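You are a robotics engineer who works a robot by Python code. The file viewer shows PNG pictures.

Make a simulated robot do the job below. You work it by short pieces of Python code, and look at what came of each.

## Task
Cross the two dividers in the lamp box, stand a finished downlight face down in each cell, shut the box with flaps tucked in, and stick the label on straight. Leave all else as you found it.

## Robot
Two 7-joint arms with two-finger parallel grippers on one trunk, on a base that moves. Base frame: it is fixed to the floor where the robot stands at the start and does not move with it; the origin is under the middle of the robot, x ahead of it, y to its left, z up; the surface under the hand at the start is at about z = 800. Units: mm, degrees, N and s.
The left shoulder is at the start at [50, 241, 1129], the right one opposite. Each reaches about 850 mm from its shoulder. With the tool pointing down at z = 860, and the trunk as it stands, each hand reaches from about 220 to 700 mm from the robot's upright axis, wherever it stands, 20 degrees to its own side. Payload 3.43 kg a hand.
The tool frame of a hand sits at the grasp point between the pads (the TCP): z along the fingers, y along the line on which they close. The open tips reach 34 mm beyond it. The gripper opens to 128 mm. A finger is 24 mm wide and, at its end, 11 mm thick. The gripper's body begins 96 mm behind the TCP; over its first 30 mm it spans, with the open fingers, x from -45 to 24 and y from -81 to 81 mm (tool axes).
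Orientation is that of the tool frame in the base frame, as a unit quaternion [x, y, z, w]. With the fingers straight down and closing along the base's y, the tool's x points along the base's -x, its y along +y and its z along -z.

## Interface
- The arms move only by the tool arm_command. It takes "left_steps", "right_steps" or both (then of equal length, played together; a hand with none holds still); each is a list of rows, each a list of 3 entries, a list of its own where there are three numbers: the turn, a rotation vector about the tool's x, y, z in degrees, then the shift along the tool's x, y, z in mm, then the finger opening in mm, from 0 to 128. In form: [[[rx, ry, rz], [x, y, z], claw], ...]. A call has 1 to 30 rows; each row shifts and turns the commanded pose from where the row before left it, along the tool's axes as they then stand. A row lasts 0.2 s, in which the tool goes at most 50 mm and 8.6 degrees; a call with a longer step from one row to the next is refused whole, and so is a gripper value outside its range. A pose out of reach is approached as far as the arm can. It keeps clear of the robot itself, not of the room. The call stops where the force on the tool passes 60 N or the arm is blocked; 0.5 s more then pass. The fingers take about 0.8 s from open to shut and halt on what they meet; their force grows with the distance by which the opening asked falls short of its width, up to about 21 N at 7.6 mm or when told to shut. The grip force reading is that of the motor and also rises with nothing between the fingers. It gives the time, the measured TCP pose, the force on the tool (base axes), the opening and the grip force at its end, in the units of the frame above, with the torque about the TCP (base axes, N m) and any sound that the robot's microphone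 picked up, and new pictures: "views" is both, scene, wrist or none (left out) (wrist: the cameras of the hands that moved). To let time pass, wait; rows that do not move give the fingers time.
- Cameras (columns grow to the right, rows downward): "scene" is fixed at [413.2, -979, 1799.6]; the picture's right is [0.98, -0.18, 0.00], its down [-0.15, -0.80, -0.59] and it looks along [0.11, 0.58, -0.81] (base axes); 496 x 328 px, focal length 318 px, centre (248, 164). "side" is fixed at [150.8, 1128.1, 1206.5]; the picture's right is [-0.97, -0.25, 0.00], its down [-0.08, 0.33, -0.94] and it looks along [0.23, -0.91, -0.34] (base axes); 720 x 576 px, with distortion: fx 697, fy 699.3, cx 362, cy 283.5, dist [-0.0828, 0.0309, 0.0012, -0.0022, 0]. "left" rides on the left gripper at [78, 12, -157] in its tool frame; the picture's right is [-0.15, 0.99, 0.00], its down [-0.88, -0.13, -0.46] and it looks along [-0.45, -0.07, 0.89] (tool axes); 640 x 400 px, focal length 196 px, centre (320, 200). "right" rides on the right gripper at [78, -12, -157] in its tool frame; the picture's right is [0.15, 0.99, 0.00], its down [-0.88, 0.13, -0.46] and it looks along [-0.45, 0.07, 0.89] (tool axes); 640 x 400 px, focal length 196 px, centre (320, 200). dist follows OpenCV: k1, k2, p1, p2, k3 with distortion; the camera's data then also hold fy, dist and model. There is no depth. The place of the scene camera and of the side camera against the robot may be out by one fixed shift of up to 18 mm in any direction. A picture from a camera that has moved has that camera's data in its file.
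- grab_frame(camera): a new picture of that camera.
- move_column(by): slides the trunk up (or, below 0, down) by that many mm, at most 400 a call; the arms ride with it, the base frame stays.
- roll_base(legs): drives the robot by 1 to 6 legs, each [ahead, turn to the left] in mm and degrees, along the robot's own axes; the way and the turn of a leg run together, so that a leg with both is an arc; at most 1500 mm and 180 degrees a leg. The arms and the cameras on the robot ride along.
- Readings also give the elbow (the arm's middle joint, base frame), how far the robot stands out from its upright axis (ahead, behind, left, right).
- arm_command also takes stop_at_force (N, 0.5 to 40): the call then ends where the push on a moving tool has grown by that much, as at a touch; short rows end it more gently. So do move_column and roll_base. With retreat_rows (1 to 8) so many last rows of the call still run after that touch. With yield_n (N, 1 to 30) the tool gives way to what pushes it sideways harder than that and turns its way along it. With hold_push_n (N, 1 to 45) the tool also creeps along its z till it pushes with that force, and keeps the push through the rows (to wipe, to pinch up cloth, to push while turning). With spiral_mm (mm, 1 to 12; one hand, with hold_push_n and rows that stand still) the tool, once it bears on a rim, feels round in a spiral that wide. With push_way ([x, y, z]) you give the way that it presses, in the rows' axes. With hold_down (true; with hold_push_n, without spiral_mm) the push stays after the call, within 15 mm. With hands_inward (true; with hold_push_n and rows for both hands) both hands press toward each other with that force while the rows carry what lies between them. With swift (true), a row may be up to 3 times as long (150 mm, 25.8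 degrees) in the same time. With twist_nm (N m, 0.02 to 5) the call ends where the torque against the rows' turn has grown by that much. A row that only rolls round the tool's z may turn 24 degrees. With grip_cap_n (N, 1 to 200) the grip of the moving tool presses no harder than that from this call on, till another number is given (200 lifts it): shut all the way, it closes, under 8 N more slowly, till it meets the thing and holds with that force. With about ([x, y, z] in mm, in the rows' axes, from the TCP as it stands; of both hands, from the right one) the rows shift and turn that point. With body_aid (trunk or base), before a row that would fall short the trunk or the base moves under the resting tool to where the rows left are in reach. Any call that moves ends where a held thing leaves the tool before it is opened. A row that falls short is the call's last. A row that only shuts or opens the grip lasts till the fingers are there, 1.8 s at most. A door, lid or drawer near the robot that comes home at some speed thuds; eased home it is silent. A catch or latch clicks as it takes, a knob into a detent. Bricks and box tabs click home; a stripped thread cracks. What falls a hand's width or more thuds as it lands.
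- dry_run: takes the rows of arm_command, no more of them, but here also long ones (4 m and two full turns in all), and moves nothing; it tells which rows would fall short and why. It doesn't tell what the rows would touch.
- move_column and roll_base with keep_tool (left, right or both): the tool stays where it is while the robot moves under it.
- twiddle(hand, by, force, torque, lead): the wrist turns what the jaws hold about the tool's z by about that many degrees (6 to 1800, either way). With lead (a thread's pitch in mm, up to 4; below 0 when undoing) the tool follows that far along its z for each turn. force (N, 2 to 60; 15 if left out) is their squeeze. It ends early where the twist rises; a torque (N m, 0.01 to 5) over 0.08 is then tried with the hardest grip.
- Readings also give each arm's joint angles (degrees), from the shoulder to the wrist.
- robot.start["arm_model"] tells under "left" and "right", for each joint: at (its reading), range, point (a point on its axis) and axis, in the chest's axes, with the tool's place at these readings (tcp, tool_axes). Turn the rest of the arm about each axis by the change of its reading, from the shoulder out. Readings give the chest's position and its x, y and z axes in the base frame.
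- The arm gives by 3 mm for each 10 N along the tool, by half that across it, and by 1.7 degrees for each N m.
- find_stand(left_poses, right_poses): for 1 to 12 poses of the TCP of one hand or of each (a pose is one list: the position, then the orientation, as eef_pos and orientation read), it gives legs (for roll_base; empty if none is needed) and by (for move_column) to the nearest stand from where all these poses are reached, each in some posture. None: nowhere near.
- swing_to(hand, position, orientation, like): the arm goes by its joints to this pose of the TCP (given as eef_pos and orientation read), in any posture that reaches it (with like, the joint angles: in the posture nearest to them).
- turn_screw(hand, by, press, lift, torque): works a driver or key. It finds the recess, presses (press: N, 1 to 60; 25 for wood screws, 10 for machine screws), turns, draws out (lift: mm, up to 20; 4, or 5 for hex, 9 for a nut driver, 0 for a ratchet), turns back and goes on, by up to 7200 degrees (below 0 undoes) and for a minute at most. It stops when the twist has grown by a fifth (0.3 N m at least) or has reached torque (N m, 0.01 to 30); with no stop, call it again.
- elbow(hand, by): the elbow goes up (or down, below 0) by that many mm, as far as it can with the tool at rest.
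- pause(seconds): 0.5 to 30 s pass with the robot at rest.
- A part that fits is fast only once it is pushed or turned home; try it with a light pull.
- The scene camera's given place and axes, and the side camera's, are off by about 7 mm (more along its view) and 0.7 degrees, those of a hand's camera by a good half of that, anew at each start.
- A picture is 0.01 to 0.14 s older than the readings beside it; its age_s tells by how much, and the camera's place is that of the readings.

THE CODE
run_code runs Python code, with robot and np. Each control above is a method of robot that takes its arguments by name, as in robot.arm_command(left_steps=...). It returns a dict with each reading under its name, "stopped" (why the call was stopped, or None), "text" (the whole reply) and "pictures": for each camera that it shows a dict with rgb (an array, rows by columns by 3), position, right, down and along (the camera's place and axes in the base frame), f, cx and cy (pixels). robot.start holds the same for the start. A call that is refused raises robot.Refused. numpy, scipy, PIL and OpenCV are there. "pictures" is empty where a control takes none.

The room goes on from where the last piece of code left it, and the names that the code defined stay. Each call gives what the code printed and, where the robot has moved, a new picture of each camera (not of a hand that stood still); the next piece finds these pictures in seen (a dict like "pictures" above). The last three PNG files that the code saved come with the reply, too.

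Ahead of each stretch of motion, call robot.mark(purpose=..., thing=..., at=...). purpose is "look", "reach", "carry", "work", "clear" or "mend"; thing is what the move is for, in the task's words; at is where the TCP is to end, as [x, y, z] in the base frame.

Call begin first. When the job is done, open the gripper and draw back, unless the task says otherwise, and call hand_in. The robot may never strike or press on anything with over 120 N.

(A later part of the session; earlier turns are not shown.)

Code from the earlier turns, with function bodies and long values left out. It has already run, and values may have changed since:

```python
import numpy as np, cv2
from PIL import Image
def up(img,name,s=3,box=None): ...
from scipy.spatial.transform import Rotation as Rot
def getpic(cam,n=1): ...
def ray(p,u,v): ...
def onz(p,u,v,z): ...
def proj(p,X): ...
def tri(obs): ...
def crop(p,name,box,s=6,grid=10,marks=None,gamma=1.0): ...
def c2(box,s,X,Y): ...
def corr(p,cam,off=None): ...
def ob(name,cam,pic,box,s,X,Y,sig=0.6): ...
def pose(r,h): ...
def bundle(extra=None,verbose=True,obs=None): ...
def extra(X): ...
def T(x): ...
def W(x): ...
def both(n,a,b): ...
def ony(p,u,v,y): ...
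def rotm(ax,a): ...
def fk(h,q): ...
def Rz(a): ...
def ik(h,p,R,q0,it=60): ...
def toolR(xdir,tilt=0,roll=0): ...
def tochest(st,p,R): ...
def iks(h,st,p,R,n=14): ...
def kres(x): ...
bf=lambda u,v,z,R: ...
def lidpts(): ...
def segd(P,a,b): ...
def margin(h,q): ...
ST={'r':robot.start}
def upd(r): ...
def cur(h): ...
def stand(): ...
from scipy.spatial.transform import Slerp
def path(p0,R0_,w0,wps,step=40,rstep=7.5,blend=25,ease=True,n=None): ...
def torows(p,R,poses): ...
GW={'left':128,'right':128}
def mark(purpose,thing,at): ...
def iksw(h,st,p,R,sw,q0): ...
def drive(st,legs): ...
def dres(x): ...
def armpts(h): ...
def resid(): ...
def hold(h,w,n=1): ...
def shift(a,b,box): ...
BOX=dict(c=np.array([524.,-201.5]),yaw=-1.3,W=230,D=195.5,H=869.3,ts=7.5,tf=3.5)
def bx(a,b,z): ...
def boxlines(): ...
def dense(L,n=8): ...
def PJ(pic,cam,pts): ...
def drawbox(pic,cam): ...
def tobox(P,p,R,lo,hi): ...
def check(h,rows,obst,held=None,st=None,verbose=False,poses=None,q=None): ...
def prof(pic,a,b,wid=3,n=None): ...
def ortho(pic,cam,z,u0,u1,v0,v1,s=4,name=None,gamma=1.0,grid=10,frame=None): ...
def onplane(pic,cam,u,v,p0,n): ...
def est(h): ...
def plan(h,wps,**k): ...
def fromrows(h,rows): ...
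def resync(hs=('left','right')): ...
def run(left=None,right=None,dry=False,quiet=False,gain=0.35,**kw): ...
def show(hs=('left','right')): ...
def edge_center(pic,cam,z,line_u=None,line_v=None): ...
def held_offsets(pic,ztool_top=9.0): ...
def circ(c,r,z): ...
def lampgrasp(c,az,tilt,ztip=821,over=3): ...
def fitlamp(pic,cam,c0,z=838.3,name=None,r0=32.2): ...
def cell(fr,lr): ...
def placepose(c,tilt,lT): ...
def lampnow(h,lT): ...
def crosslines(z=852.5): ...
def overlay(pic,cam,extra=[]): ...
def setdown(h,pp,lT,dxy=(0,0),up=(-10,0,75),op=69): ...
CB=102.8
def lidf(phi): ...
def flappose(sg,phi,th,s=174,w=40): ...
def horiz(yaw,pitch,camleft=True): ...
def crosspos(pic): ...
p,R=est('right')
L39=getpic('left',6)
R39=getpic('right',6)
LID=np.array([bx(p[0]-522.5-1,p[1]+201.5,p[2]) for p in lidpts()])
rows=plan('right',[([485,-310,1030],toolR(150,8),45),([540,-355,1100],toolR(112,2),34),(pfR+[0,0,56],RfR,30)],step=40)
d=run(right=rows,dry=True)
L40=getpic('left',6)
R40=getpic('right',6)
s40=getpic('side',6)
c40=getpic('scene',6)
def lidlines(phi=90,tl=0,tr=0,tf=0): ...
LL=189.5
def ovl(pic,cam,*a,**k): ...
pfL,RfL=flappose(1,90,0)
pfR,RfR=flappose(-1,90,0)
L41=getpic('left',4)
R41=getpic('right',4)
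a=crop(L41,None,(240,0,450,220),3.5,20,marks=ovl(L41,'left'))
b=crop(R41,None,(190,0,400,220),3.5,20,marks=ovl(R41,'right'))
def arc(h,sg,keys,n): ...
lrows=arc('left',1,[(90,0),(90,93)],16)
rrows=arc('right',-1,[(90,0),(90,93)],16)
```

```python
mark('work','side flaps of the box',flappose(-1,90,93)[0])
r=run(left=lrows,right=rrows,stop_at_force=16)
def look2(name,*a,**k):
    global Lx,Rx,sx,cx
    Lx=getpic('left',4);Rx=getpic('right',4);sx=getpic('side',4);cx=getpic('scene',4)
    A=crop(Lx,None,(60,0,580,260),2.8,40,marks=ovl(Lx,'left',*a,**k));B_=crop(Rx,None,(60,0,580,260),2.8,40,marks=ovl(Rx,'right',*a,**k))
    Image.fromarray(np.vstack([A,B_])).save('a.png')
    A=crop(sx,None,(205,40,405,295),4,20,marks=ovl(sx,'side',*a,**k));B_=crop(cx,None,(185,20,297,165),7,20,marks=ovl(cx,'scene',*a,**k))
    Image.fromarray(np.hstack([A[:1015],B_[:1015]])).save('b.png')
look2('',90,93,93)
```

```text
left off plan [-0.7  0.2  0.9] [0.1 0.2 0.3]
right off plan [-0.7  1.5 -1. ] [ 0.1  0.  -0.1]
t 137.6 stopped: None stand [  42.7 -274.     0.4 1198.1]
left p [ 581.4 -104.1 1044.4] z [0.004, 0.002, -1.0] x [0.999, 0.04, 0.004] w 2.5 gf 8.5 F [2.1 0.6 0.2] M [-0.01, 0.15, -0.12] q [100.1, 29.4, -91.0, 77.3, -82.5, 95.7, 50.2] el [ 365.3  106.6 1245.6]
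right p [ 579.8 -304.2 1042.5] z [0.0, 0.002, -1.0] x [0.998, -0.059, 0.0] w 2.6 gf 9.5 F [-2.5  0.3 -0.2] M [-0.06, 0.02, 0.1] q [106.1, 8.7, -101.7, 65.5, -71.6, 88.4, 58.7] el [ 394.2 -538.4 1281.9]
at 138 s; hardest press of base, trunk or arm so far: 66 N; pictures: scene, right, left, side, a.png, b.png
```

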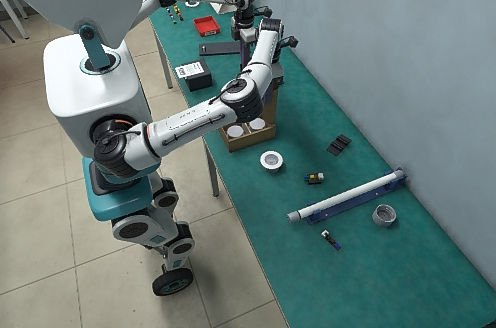

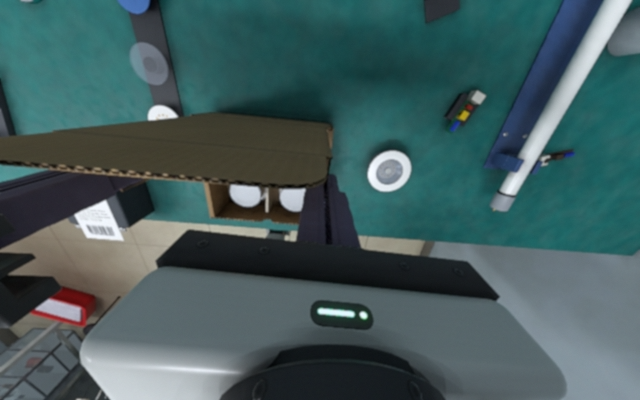

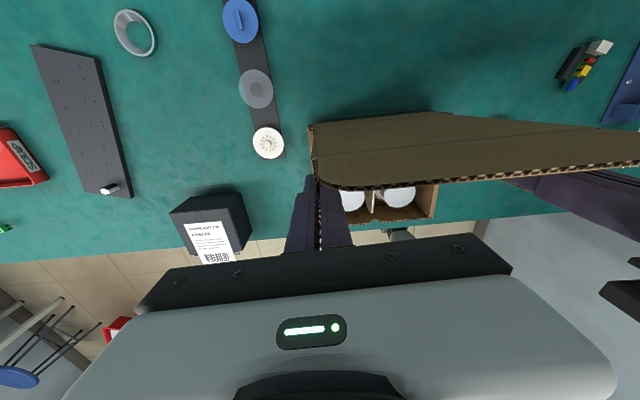

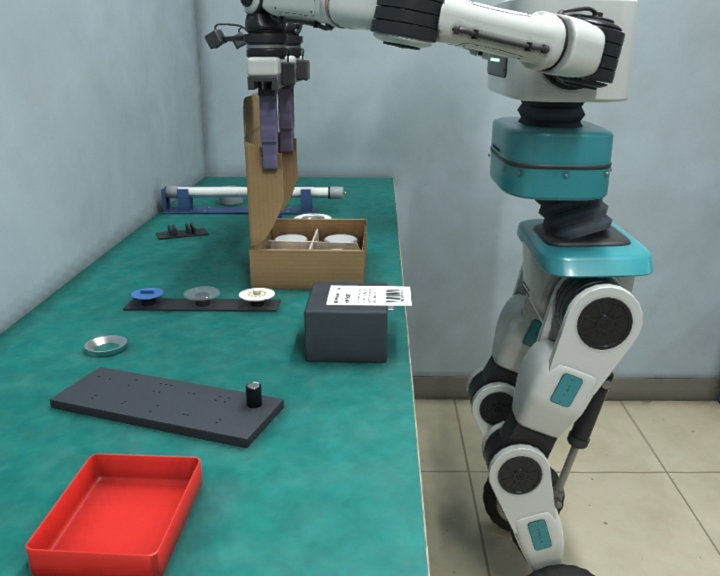

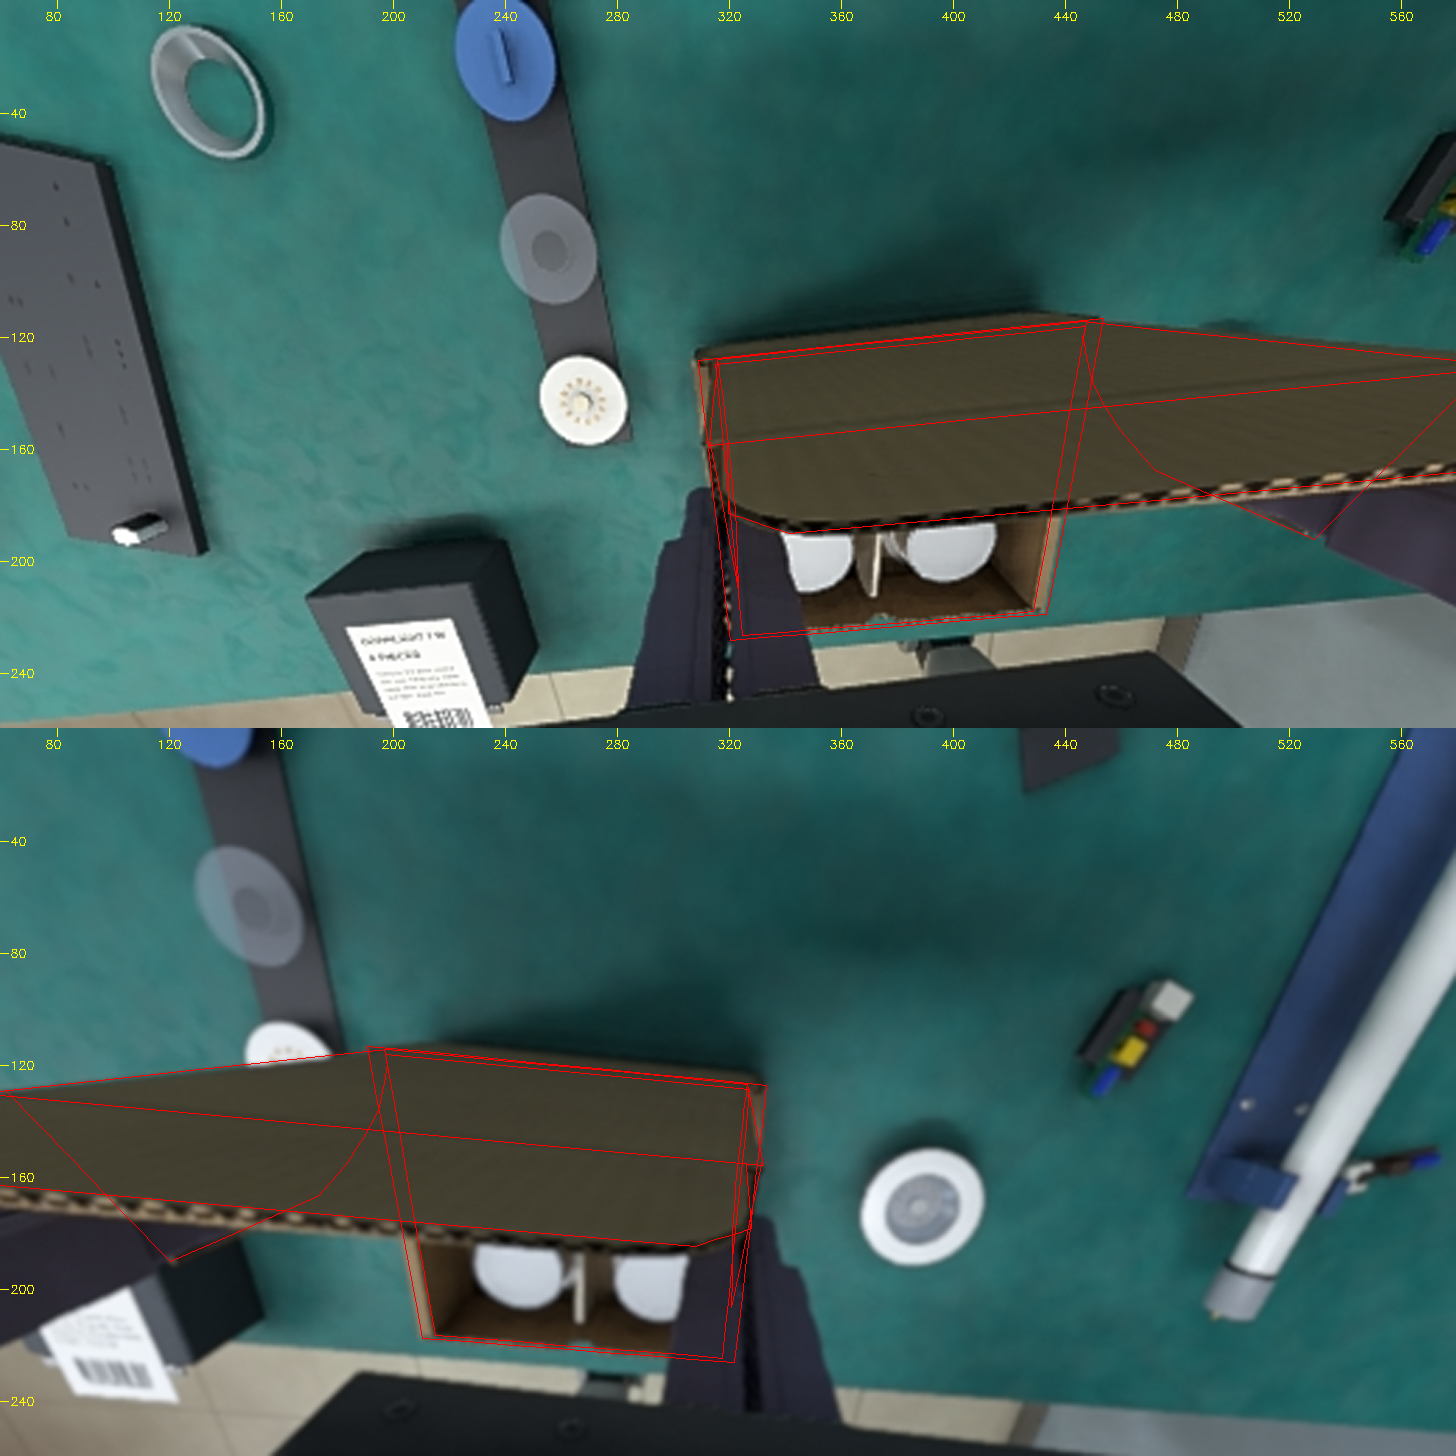

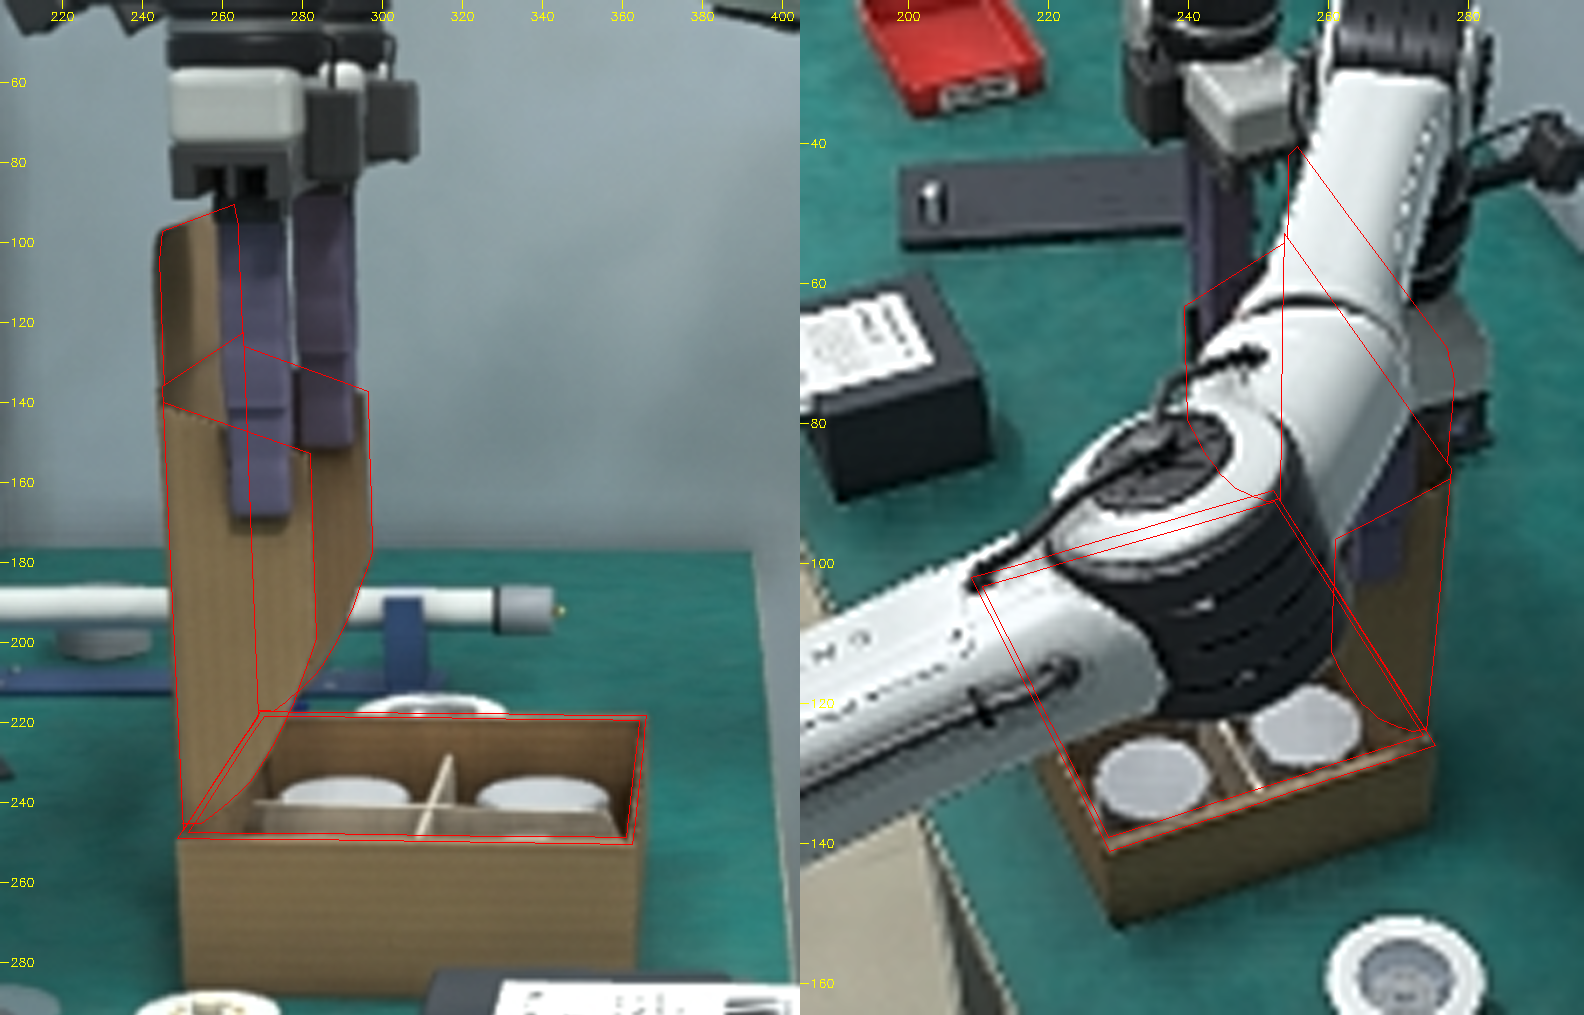

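```python
keys=[(90,93),(48,92.5)]
lrows=arc('left',1,keys,14);rrows=arc('right',-1,keys,14)
d=run(left=lrows,right=rrows,dry=True)
assert 'every row' in d['text']
mark('work','lid of the box',flappose(-1,48,92.5)[0])
r=run(left=lrows,right=rrows,stop_at_force=16)
look2('',48,92.5,92.5)
```

```text
dry 14 every row is in reach
left off plan [ 0.5 -0.   0.5] [0.1 0.4 0.1]
right off plan [-0.7  0.5  0.5] [ 0.2  0.5 -0.3]
t 143.3 stopped: None stand [  43.1 -275.1    0.4 1196. ]
left p [ 476.5 -103.2  972.6] z [0.674, -0.002, -0.738] x [0.738, 0.036, 0.674] w 2.5 gf 9.4 F [-1.2 -2.5  6.4] M [0.16, -0.03, -0.05] q [92.3, 50.2, -105.0, 141.2, -142.2, 83.7, 99.4] el [ 306.6  194.8 1199.9]
right p [ 473.7 -304.7  972.6] z [0.675, -0.001, -0.737] x [0.737, -0.044, 0.675] w 2.6 gf 9.5 F [2.2 2.5 0.5] M [-0.03, -0.12, 0.16] q [113.2, 9.5, -119.4, 126.5, -125.1, 77.8, 128.9] el [ 380.4 -546.8 1309.9]
at 143 s; hardest press of base, trunk or arm so far: 66 N; pictures: scene, right, left, side, a.png, b.png
```

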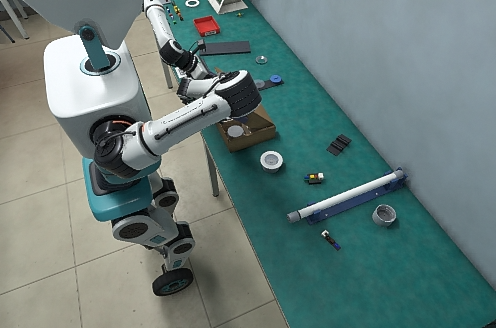

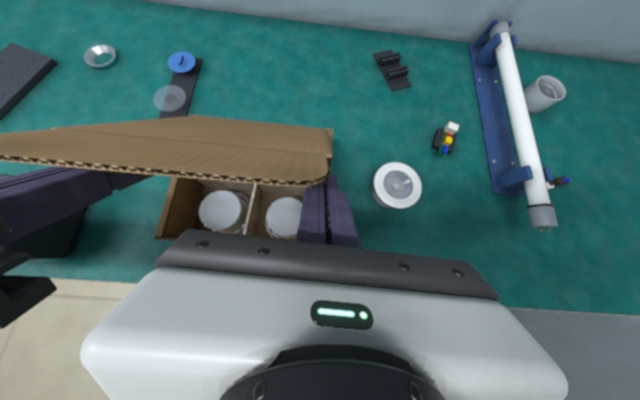

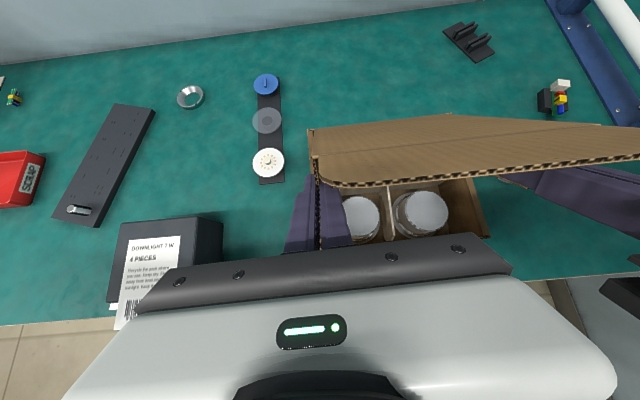

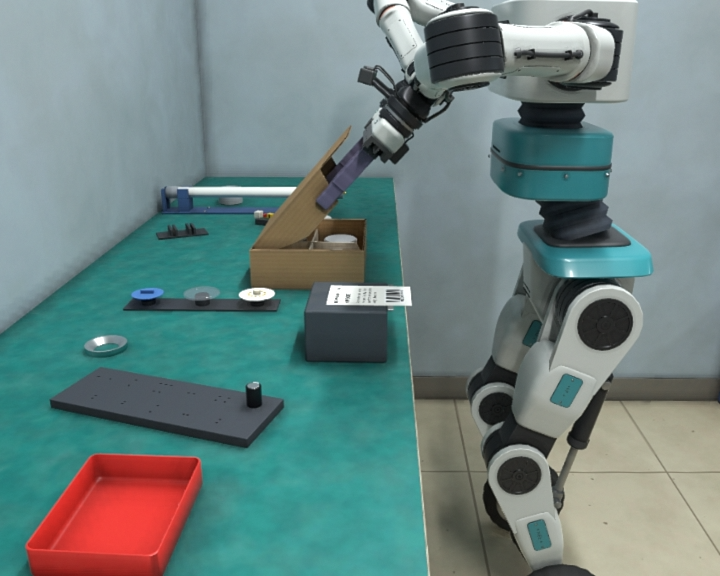

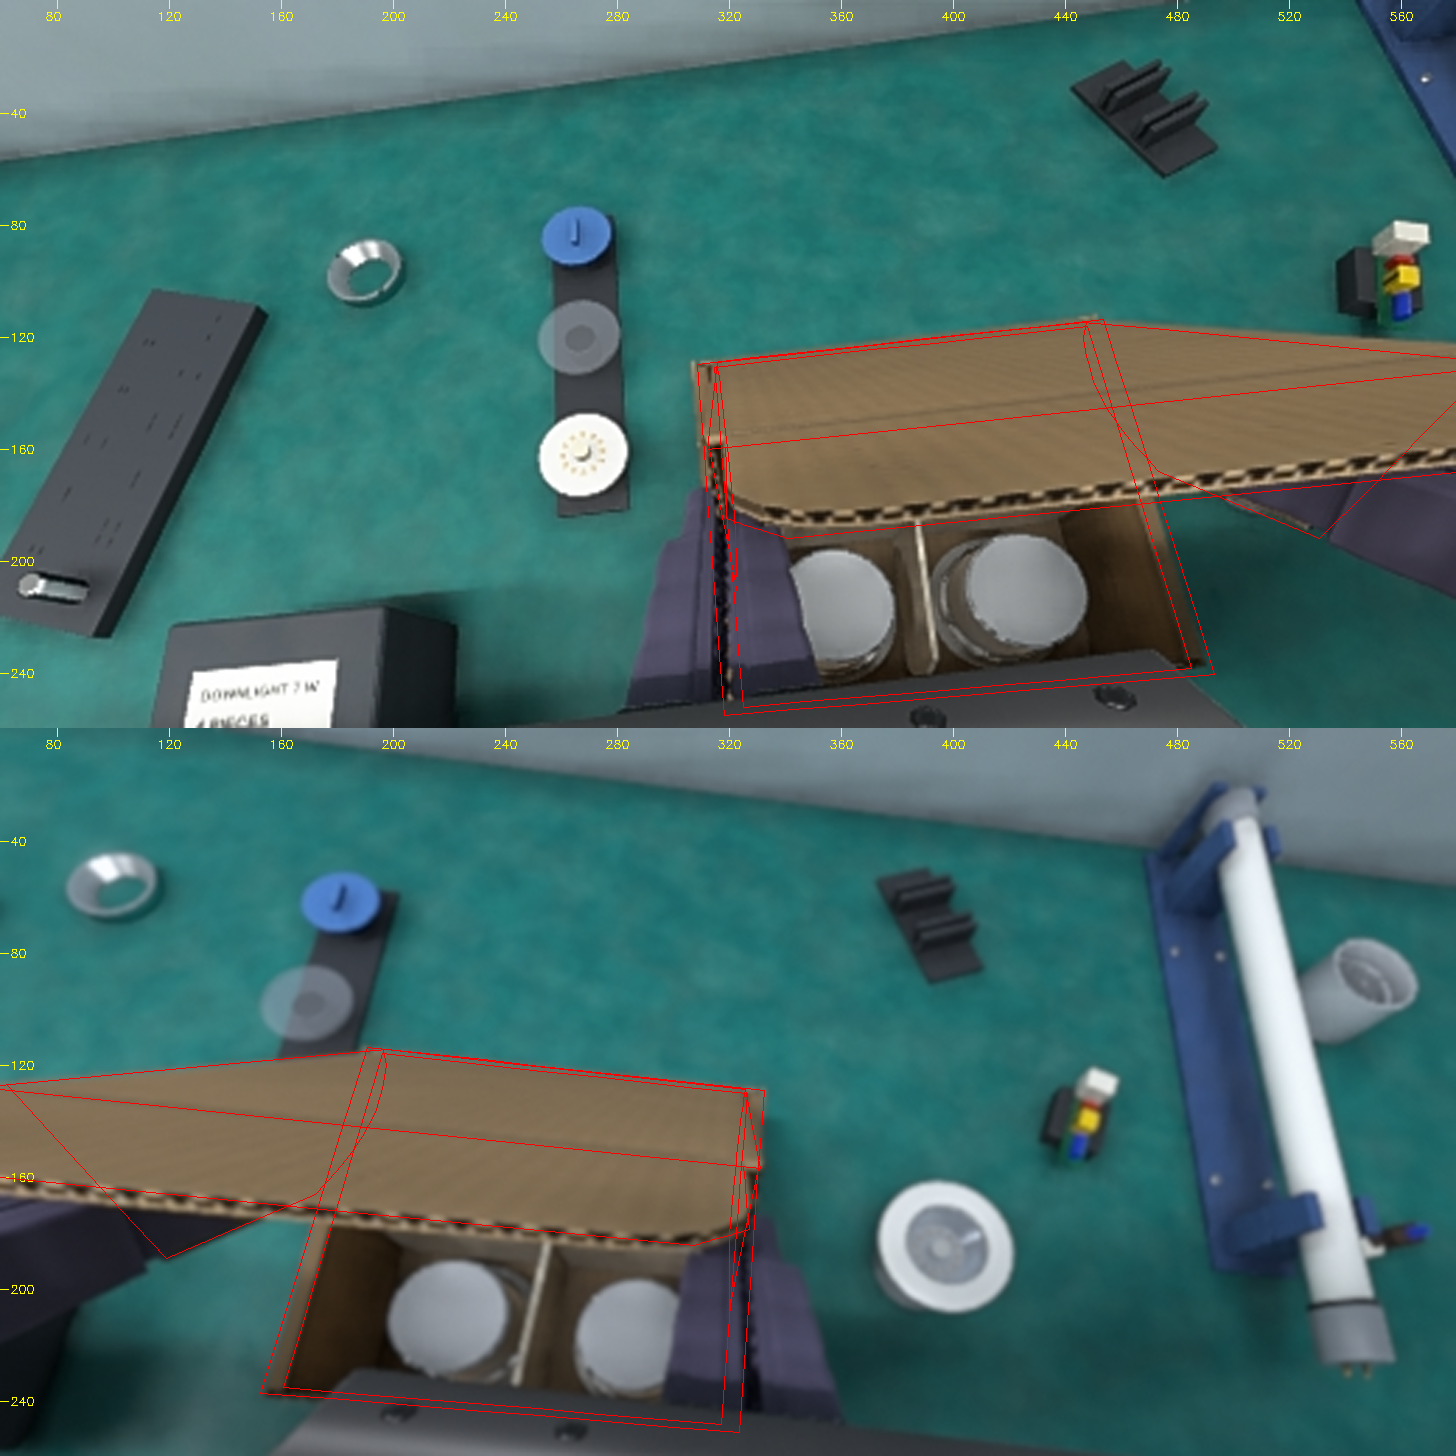

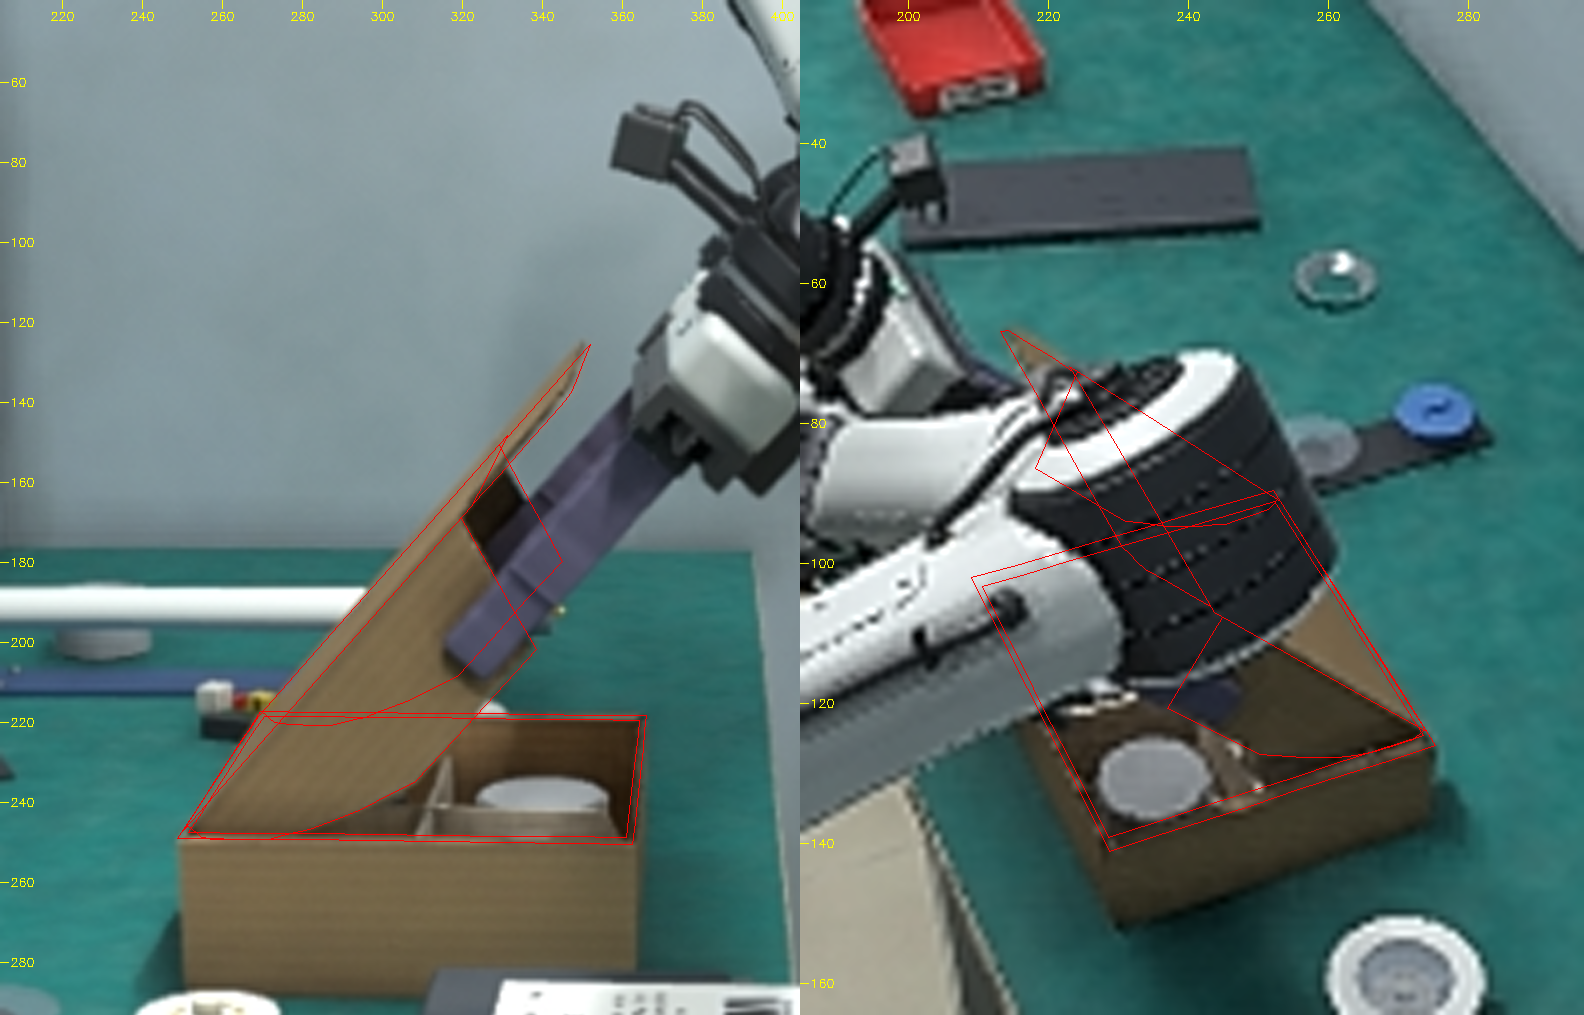

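```python
s43=getpic('side',10);c43=getpic('scene',10)
a=crop(s43,None,(240,210,330,265),12,20);b=crop(c43,None,(225,100,285,145),18,20)
Image.fromarray(np.vstack([a[:,:1080],b[:,:1080]])).save('a.png')
a=crop(Lx,None,(295,115,335,205),10,20,gamma=.8);b=crop(Rx,None,(310,115,350,205),10,20,gamma=.8)
Image.fromarray(np.hstack([a,b])).save('b.png')
def frontpose(phi,th,w=50,b=-108,cs=1,gam=0):
    """right hand gripping the front flap from the right side; cs=1: camera on the crease side"""
    H,es,ew,eb=lidf(phi);t=np.radians(th);f=np.cos(t)*es+np.sin(t)*ew;g=np.radians(gam)
    z=np.cos(g)*eb-np.sin(g)*f;x=-cs*(np.cos(g)*f+np.sin(g)*eb)
    tip=H+LL*es+w*f+(b+34)*eb
    return tip-34*z,np.stack([x,np.cross(z,x),z],1)
st=stand()
for cs in(1,-1):
    q=np.array(ST['r']['right_joint angles']);p0,R0_=est('right');p1,R1_=frontpose(48,0,cs=cs)
    print('cs',cs,'turn',np.degrees(Rot.from_matrix(R0_.T@R1_).magnitude()))
    H,es,ew,eb=lidf(48)
    poses=path(p0,R0_,20,[(p0+42*es,R0_,24),(p0+55*es-70*eb,Slerp([0,1],Rot.from_matrix([R0_,R1_]))(0.2).as_matrix(),24),(p1-55*eb,R1_,24),(p1,R1_,24)])
    poses+=[(*frontpose(48-8*k,100*k,cs=cs),0) for k in np.linspace(0,1,14)]
    for i,(p,R,w) in enumerate(poses):
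        q,e=ik('right',*tochest(st,p,R),q)
        if i%3==0 or e>1: print(i,p.round(),q.round(),round(e,1))
```

```text
cs 1 turn 118.6771908657121
0 [ 461. -305.  987.] [ 115.   10. -117.  129. -122.   80.  129.] 0.0
3 [ 439. -358. 1011.] [ 118.   37. -115.  140. -118.   65.  121.] 0.1
6 [ 441. -373. 1019.] [ 117.   56. -115.  136. -101.   46.  102.] 0.0
9 [ 446. -372. 1027.] [ 109.   65. -113.  127.  -71.   36.   76.] 0.1
12 [ 452. -370. 1035.] [  93.   68. -103.  118.  -37.   37.   49.] 0.0
15 [ 457. -368. 1043.] [ 76.  66. -94. 109. -10.  44.  31.] 0.0
18 [ 460. -324. 1047.] [ 69.  59. -91. 107.   1.  41.  25.] 0.0
21 [ 454. -312. 1041.] [ 66.  58. -89. 108.  -0.  39.  17.] 0.0
24 [ 439. -312. 1017.] [ 57.  58. -83. 109.  -5.  39.  -8.] 0.0
27 [ 434. -312.  992.] [ 49.  57. -77. 107. -10.  40. -33.] 0.0
30 [ 438. -312.  967.] [ 42.  54. -71. 103. -16.  43. -56.] 0.0
33 [ 450. -312.  948.] [ 37.  50. -65.  97. -21.  46. -79.] 0.0
cs -1 turn 121.24772428505818
0 [ 461. -305.  986.] [ 115.   10. -117.  129. -122.   79.  129.] 0.0
3 [ 440. -354. 1010.] [ 121.   23. -127.  142. -145.   79.  129.] 50.9
4 [ 438. -371. 1013.] [ 123.   31. -136.  142. -160.   76.  126.] 96.7
5 [ 439. -374. 1016.] [ 126.   33. -145.  142. -162.   73.  127.] 125.9
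6 [ 440. -374. 1018.] [ 117.   49. -142.  142. -162.   71.  112.] 174.3
7 [ 442. -373. 1021.] [  86.   68. -115.  142. -162.   61.   87.] 188.8
8 [ 444. -373. 1023.] [  13.   63.  -41.  142. -162.   44.   43.] 95.1
9 [ 445. -372. 1026.] [   4.   61.  -30.  142. -162.   33.   26.] 49.0
10 [ 447. -371. 1028.] [   6.   66.  -32.  142. -159.   22.   22.] 11.7
12 [ 450. -370. 1033.] [  29.   74.  -56.  134. -150.   -1.   12.] 0.1
15 [ 455. -369. 1041.] [  73.   72. -101.  119. -162.  -29.   17.] 0.2
18 [ 460. -349. 1047.] [  88.   60. -116.  106. -162.  -47.   11.] 0.2
21 [ 460. -312. 1047.] [  87.   55. -114.  107. -159.  -42.    9.] 0.0
24 [ 443. -312. 1026.] [  80.   57. -111.  109. -162.  -40.  -18.] 0.2
27 [ 435. -312. 1000.] [  76.   56. -110.  108. -162.  -41.  -47.] 0.2
30 [ 436. -312.  975.] [  72.   54. -110.  104. -162.  -42.  -74.] 0.2
33 [ 446. -312.  954.] [  70.   52. -110.   99. -162.  -45. -100.] 0.2
at 143 s; hardest press of base, trunk or arm so far: 66 N; pictures: a.png, b.png
```

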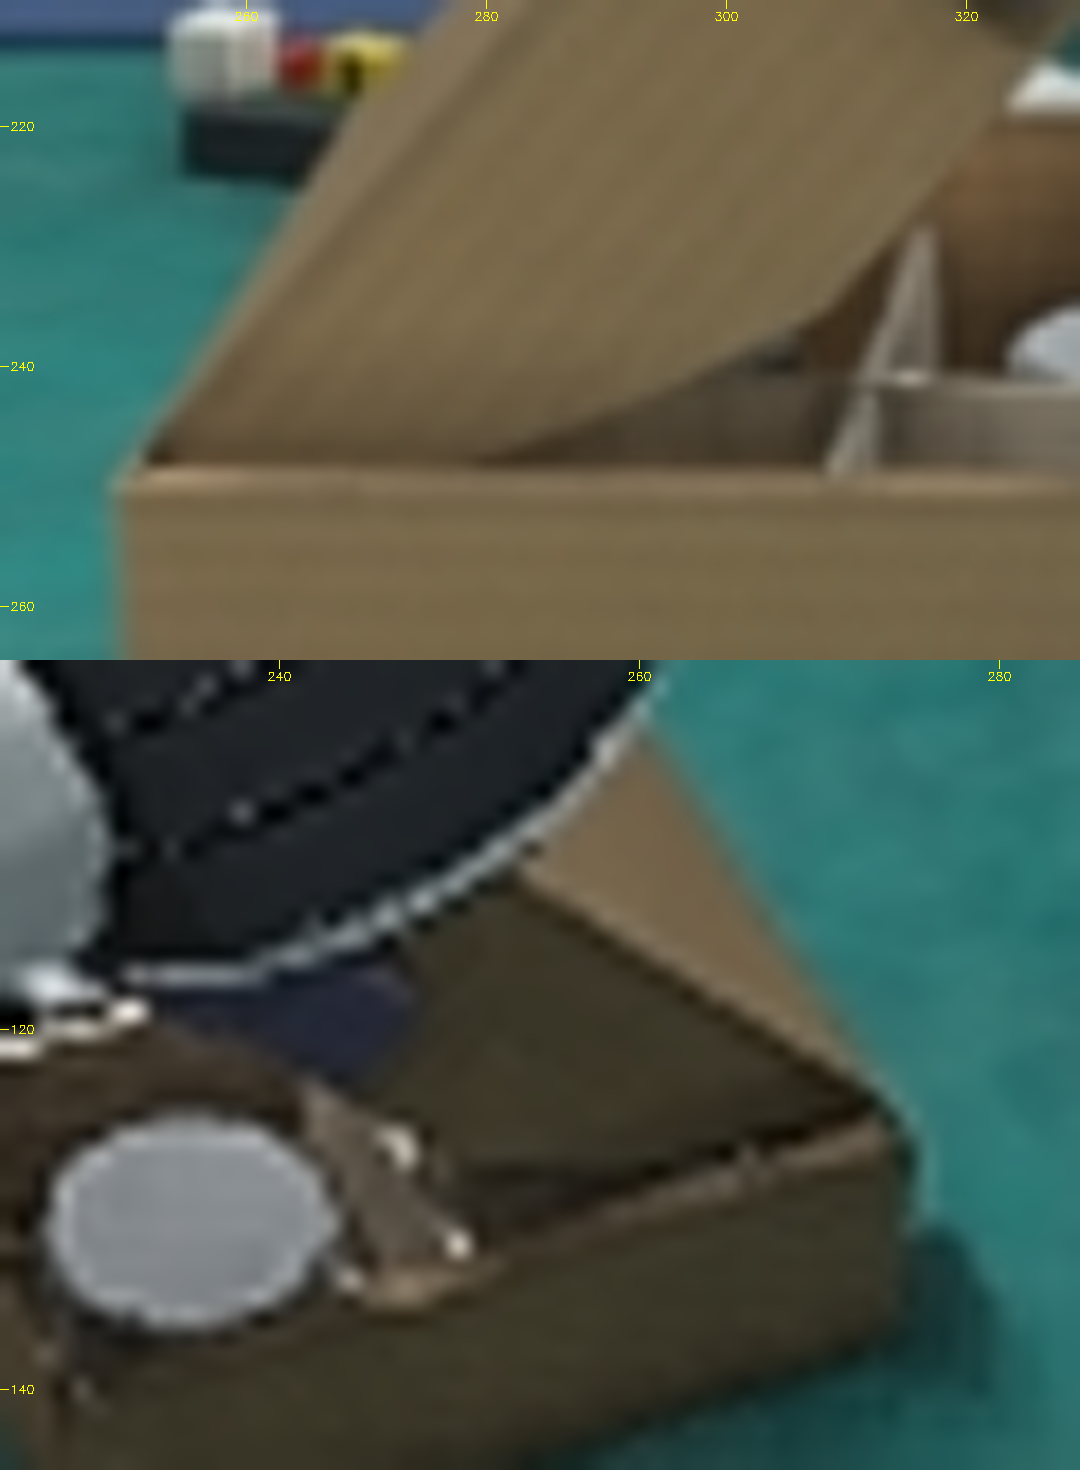

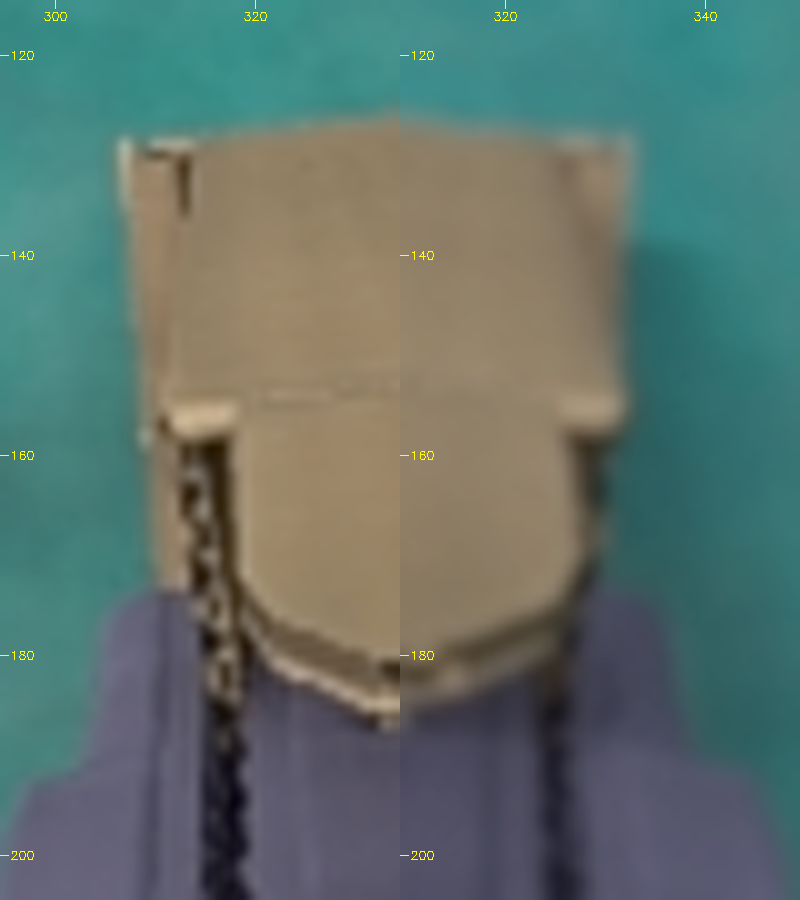

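```python
def lidcloud(phi,ts=91,tf=0,box=True):
    H,es,ew,eb=lidf(phi);P=[]
    for s in np.arange(0,LL+1,7.9):
        for b in np.linspace(-CB,CB,27): P.append(H+s*es+b*eb)
    t=np.radians(ts)
    for sg in(1,-1):
        f=sg*np.cos(t)*eb+np.sin(t)*ew
        for w in np.linspace(0,60,11):
            s0=np.interp(w,[0,8,17,30,40,50,60],[3,3,10,22,37,57,84]);s1=183-21*w/60
            for s in np.linspace(s0,s1,22): P.append(H+sg*CB*eb+s*es+w*f)
    t=np.radians(tf);f=np.cos(t)*es+np.sin(t)*ew
    for w in np.linspace(0,61,11):
        for b in np.linspace(-98,98,33): P.append(H+LL*es+b*eb+w*f)
    if box:
        for L_ in boxlines()[:2]: P+=list(dense(L_,30))
    return np.array(P)
def handcloud(h,pose_=None,w=None):
    p,R=cur(h) if pose_ is None else pose_;w=ST['r'][h+'_width'] if w is None else w;P=[]
    def bxp(lo,hi,n): 
        g=np.stack(np.meshgrid(*[np.linspace(a,b,k) for a,b,k in zip(lo,hi,n)]),-1).reshape(-1,3);P.extend(g@R.T+p)
    bxp([-24,-75,-165],[24,75,-96],(3,12,5));bxp([-47,-25,-170],[0,25,-96],(3,4,5));bxp([0,-32,-190],[100,32,-140],(7,4,4));bxp([-45,-45,-280],[45,45,-165],(4,4,8))
    bxp([-12,w/2,-96],[12,w/2+17,34],(3,2,16));bxp([-12,-w/2-17,-96],[12,-w/2,34],(3,2,16))
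    return np.array(P)
mark('clear','right side flap',est('right')[0]+42*lidf(48)[1])
r=run(right=hold('right',18,1))
show(['left'])
R44=getpic('right',6);c44=getpic('scene',10);L44=getpic('left',6)
a=crop(c43,None,(225,100,285,145),12,20);b=crop(c44,None,(225,100,285,145),12,20)
Image.fromarray(np.hstack([a,b])).save('a.png')
a=crop(Rx,None,(295,115,365,245),8,20,gamma=.8);b=crop(R44,None,(295,115,365,245),8,20,gamma=.8)
Image.fromarray(np.hstack([a,b])).save('b.png')
H,es,ew,eb=lidf(48.3);p0,R0_=est('right');p1,R1_=frontpose(48.3,0,w=48)
sl=Slerp([0,1],Rot.from_matrix([R0_,R1_]))
rows=plan('right',[(p0+40*es,R0_,24),(p0+52*es-45*eb,sl(0.12).as_matrix(),26),(p1-75*eb+15*ew,sl(0.65).as_matrix(),28),(p1-50*eb,R1_,28)],step=35,blend=10)
check('right',rows,lidcloud(48.3));check('right',rows,handcloud('left'));d=run(right=rows,dry=True)
```

```text
right off plan [ 0.  -0.8  0.7] [ 0.2 -0.1 -0. ]
t 144.1 stopped: None stand [  42.7 -275.4    0.4 1196. ]
right p [ 474.2 -305.9  973. ] z [0.67, 0.0, -0.742] x [0.741, -0.047, 0.67] w 18.4 gf 0.1 F [-1.  -0.1 -0.2] M [0.01, -0.02, -0.01] q [113.3, 10.0, -119.2, 126.6, -124.7, 77.4, 128.5] el [ 383.8 -549.5 1308.4]
t 144.1 stopped: None stand [  42.7 -275.4    0.4 1196. ]
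left p [ 476.5 -103.3  972.5] z [0.676, -0.003, -0.737] x [0.737, 0.036, 0.675] w 2.5 gf 9.7 F [-1.9 -1.8  5.2] M [0.16, -0.12, -0.06] q [92.3, 50.2, -105.0, 141.1, -142.3, 83.7, 99.4] el [ 301.2  193.1 1200.8]
{'upper': (311, 0), 'elbow': (298, 0), 'fore': (134, 0), 'wrist': (64, 0), 'body': (40, 0), 'back': (55, 0), 'cam': (81, 0), 'fing': (9, 0), 'ikerr': (0, 18), 'jm': (5, 3)}
{'upper': (341, 0), 'elbow': (352, 0), 'fore': (107, 0), 'wrist': (78, 0), 'body': (44, 0), 'back': (100, 0), 'cam': (95, 0), 'fing': (99, 0), 'ikerr': (0, 18), 'jm': (5, 3)}
dry 19 every row is in reach
at 144 s; hardest press of base, trunk or arm so far: 66 N; pictures: scene, right, side, a.png, b.png
```

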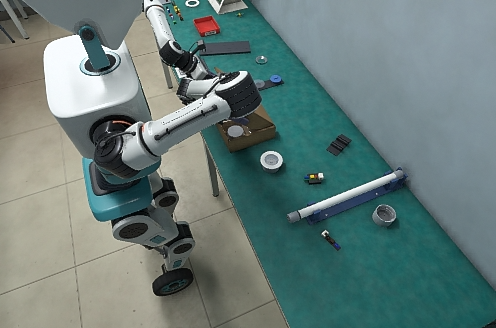

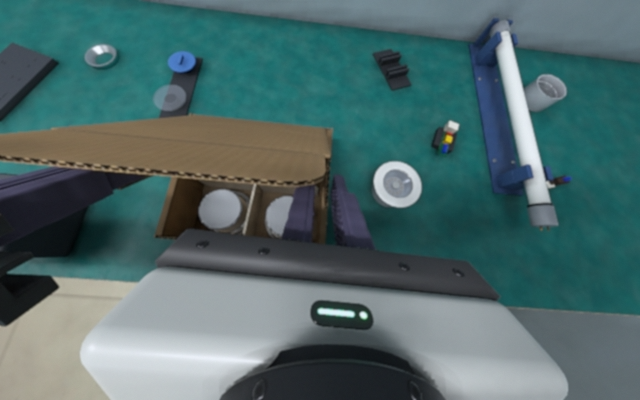

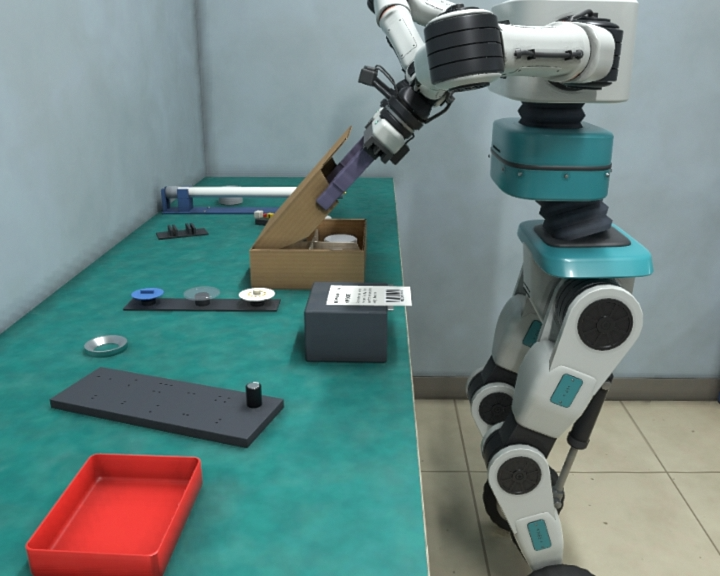

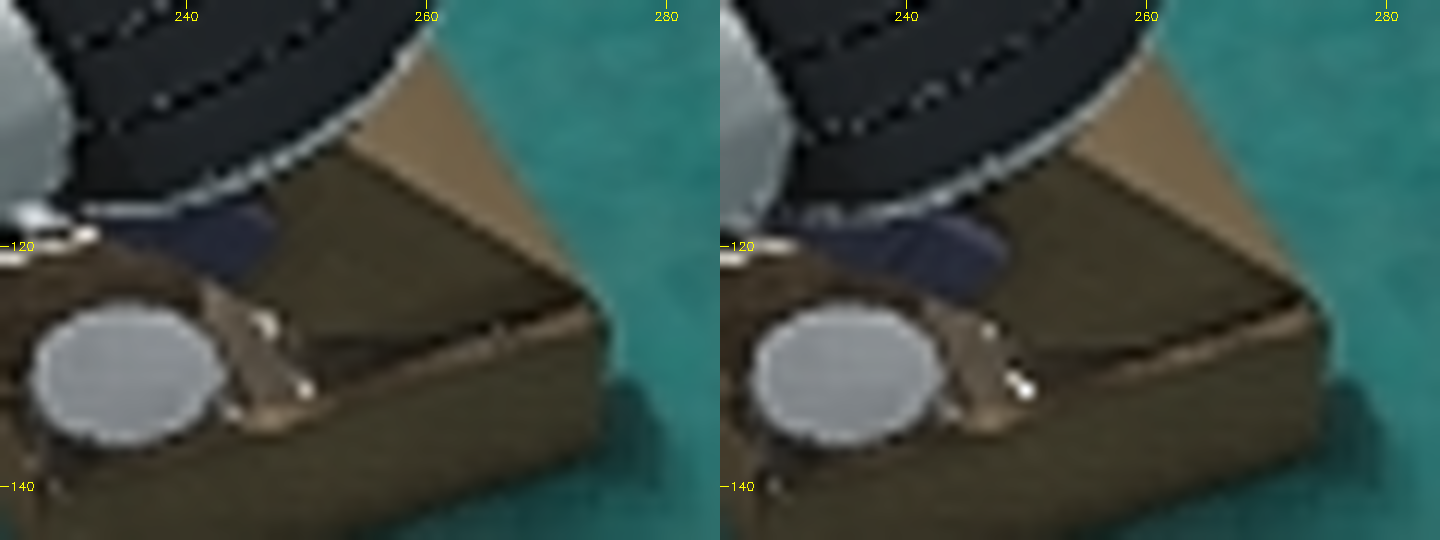

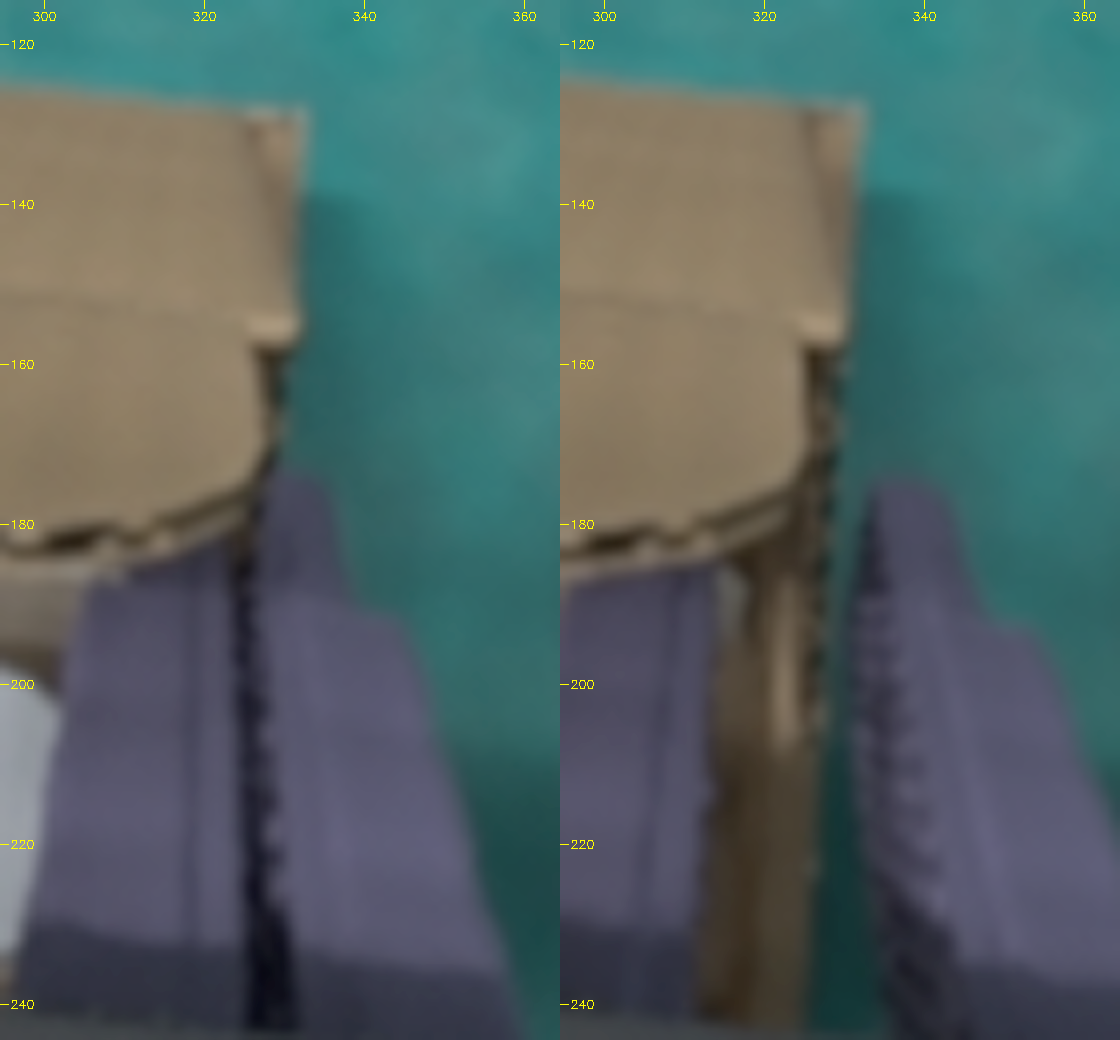

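```python
import inspect
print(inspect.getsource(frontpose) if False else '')
for h in ('left','right'):
    p,R=cur(h); print(h,np.round(p,1)); print(np.round(R,3))
print(len(rows)); print(GW)
look2('',48.3,92,89,0)
```

```text
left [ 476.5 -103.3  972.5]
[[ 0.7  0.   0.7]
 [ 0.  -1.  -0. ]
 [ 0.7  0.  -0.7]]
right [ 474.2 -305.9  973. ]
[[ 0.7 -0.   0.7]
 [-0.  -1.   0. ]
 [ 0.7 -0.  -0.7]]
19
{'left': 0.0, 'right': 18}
at 144 s; hardest press of base, trunk or arm so far: 66 N; pictures: a.png, b.png
```

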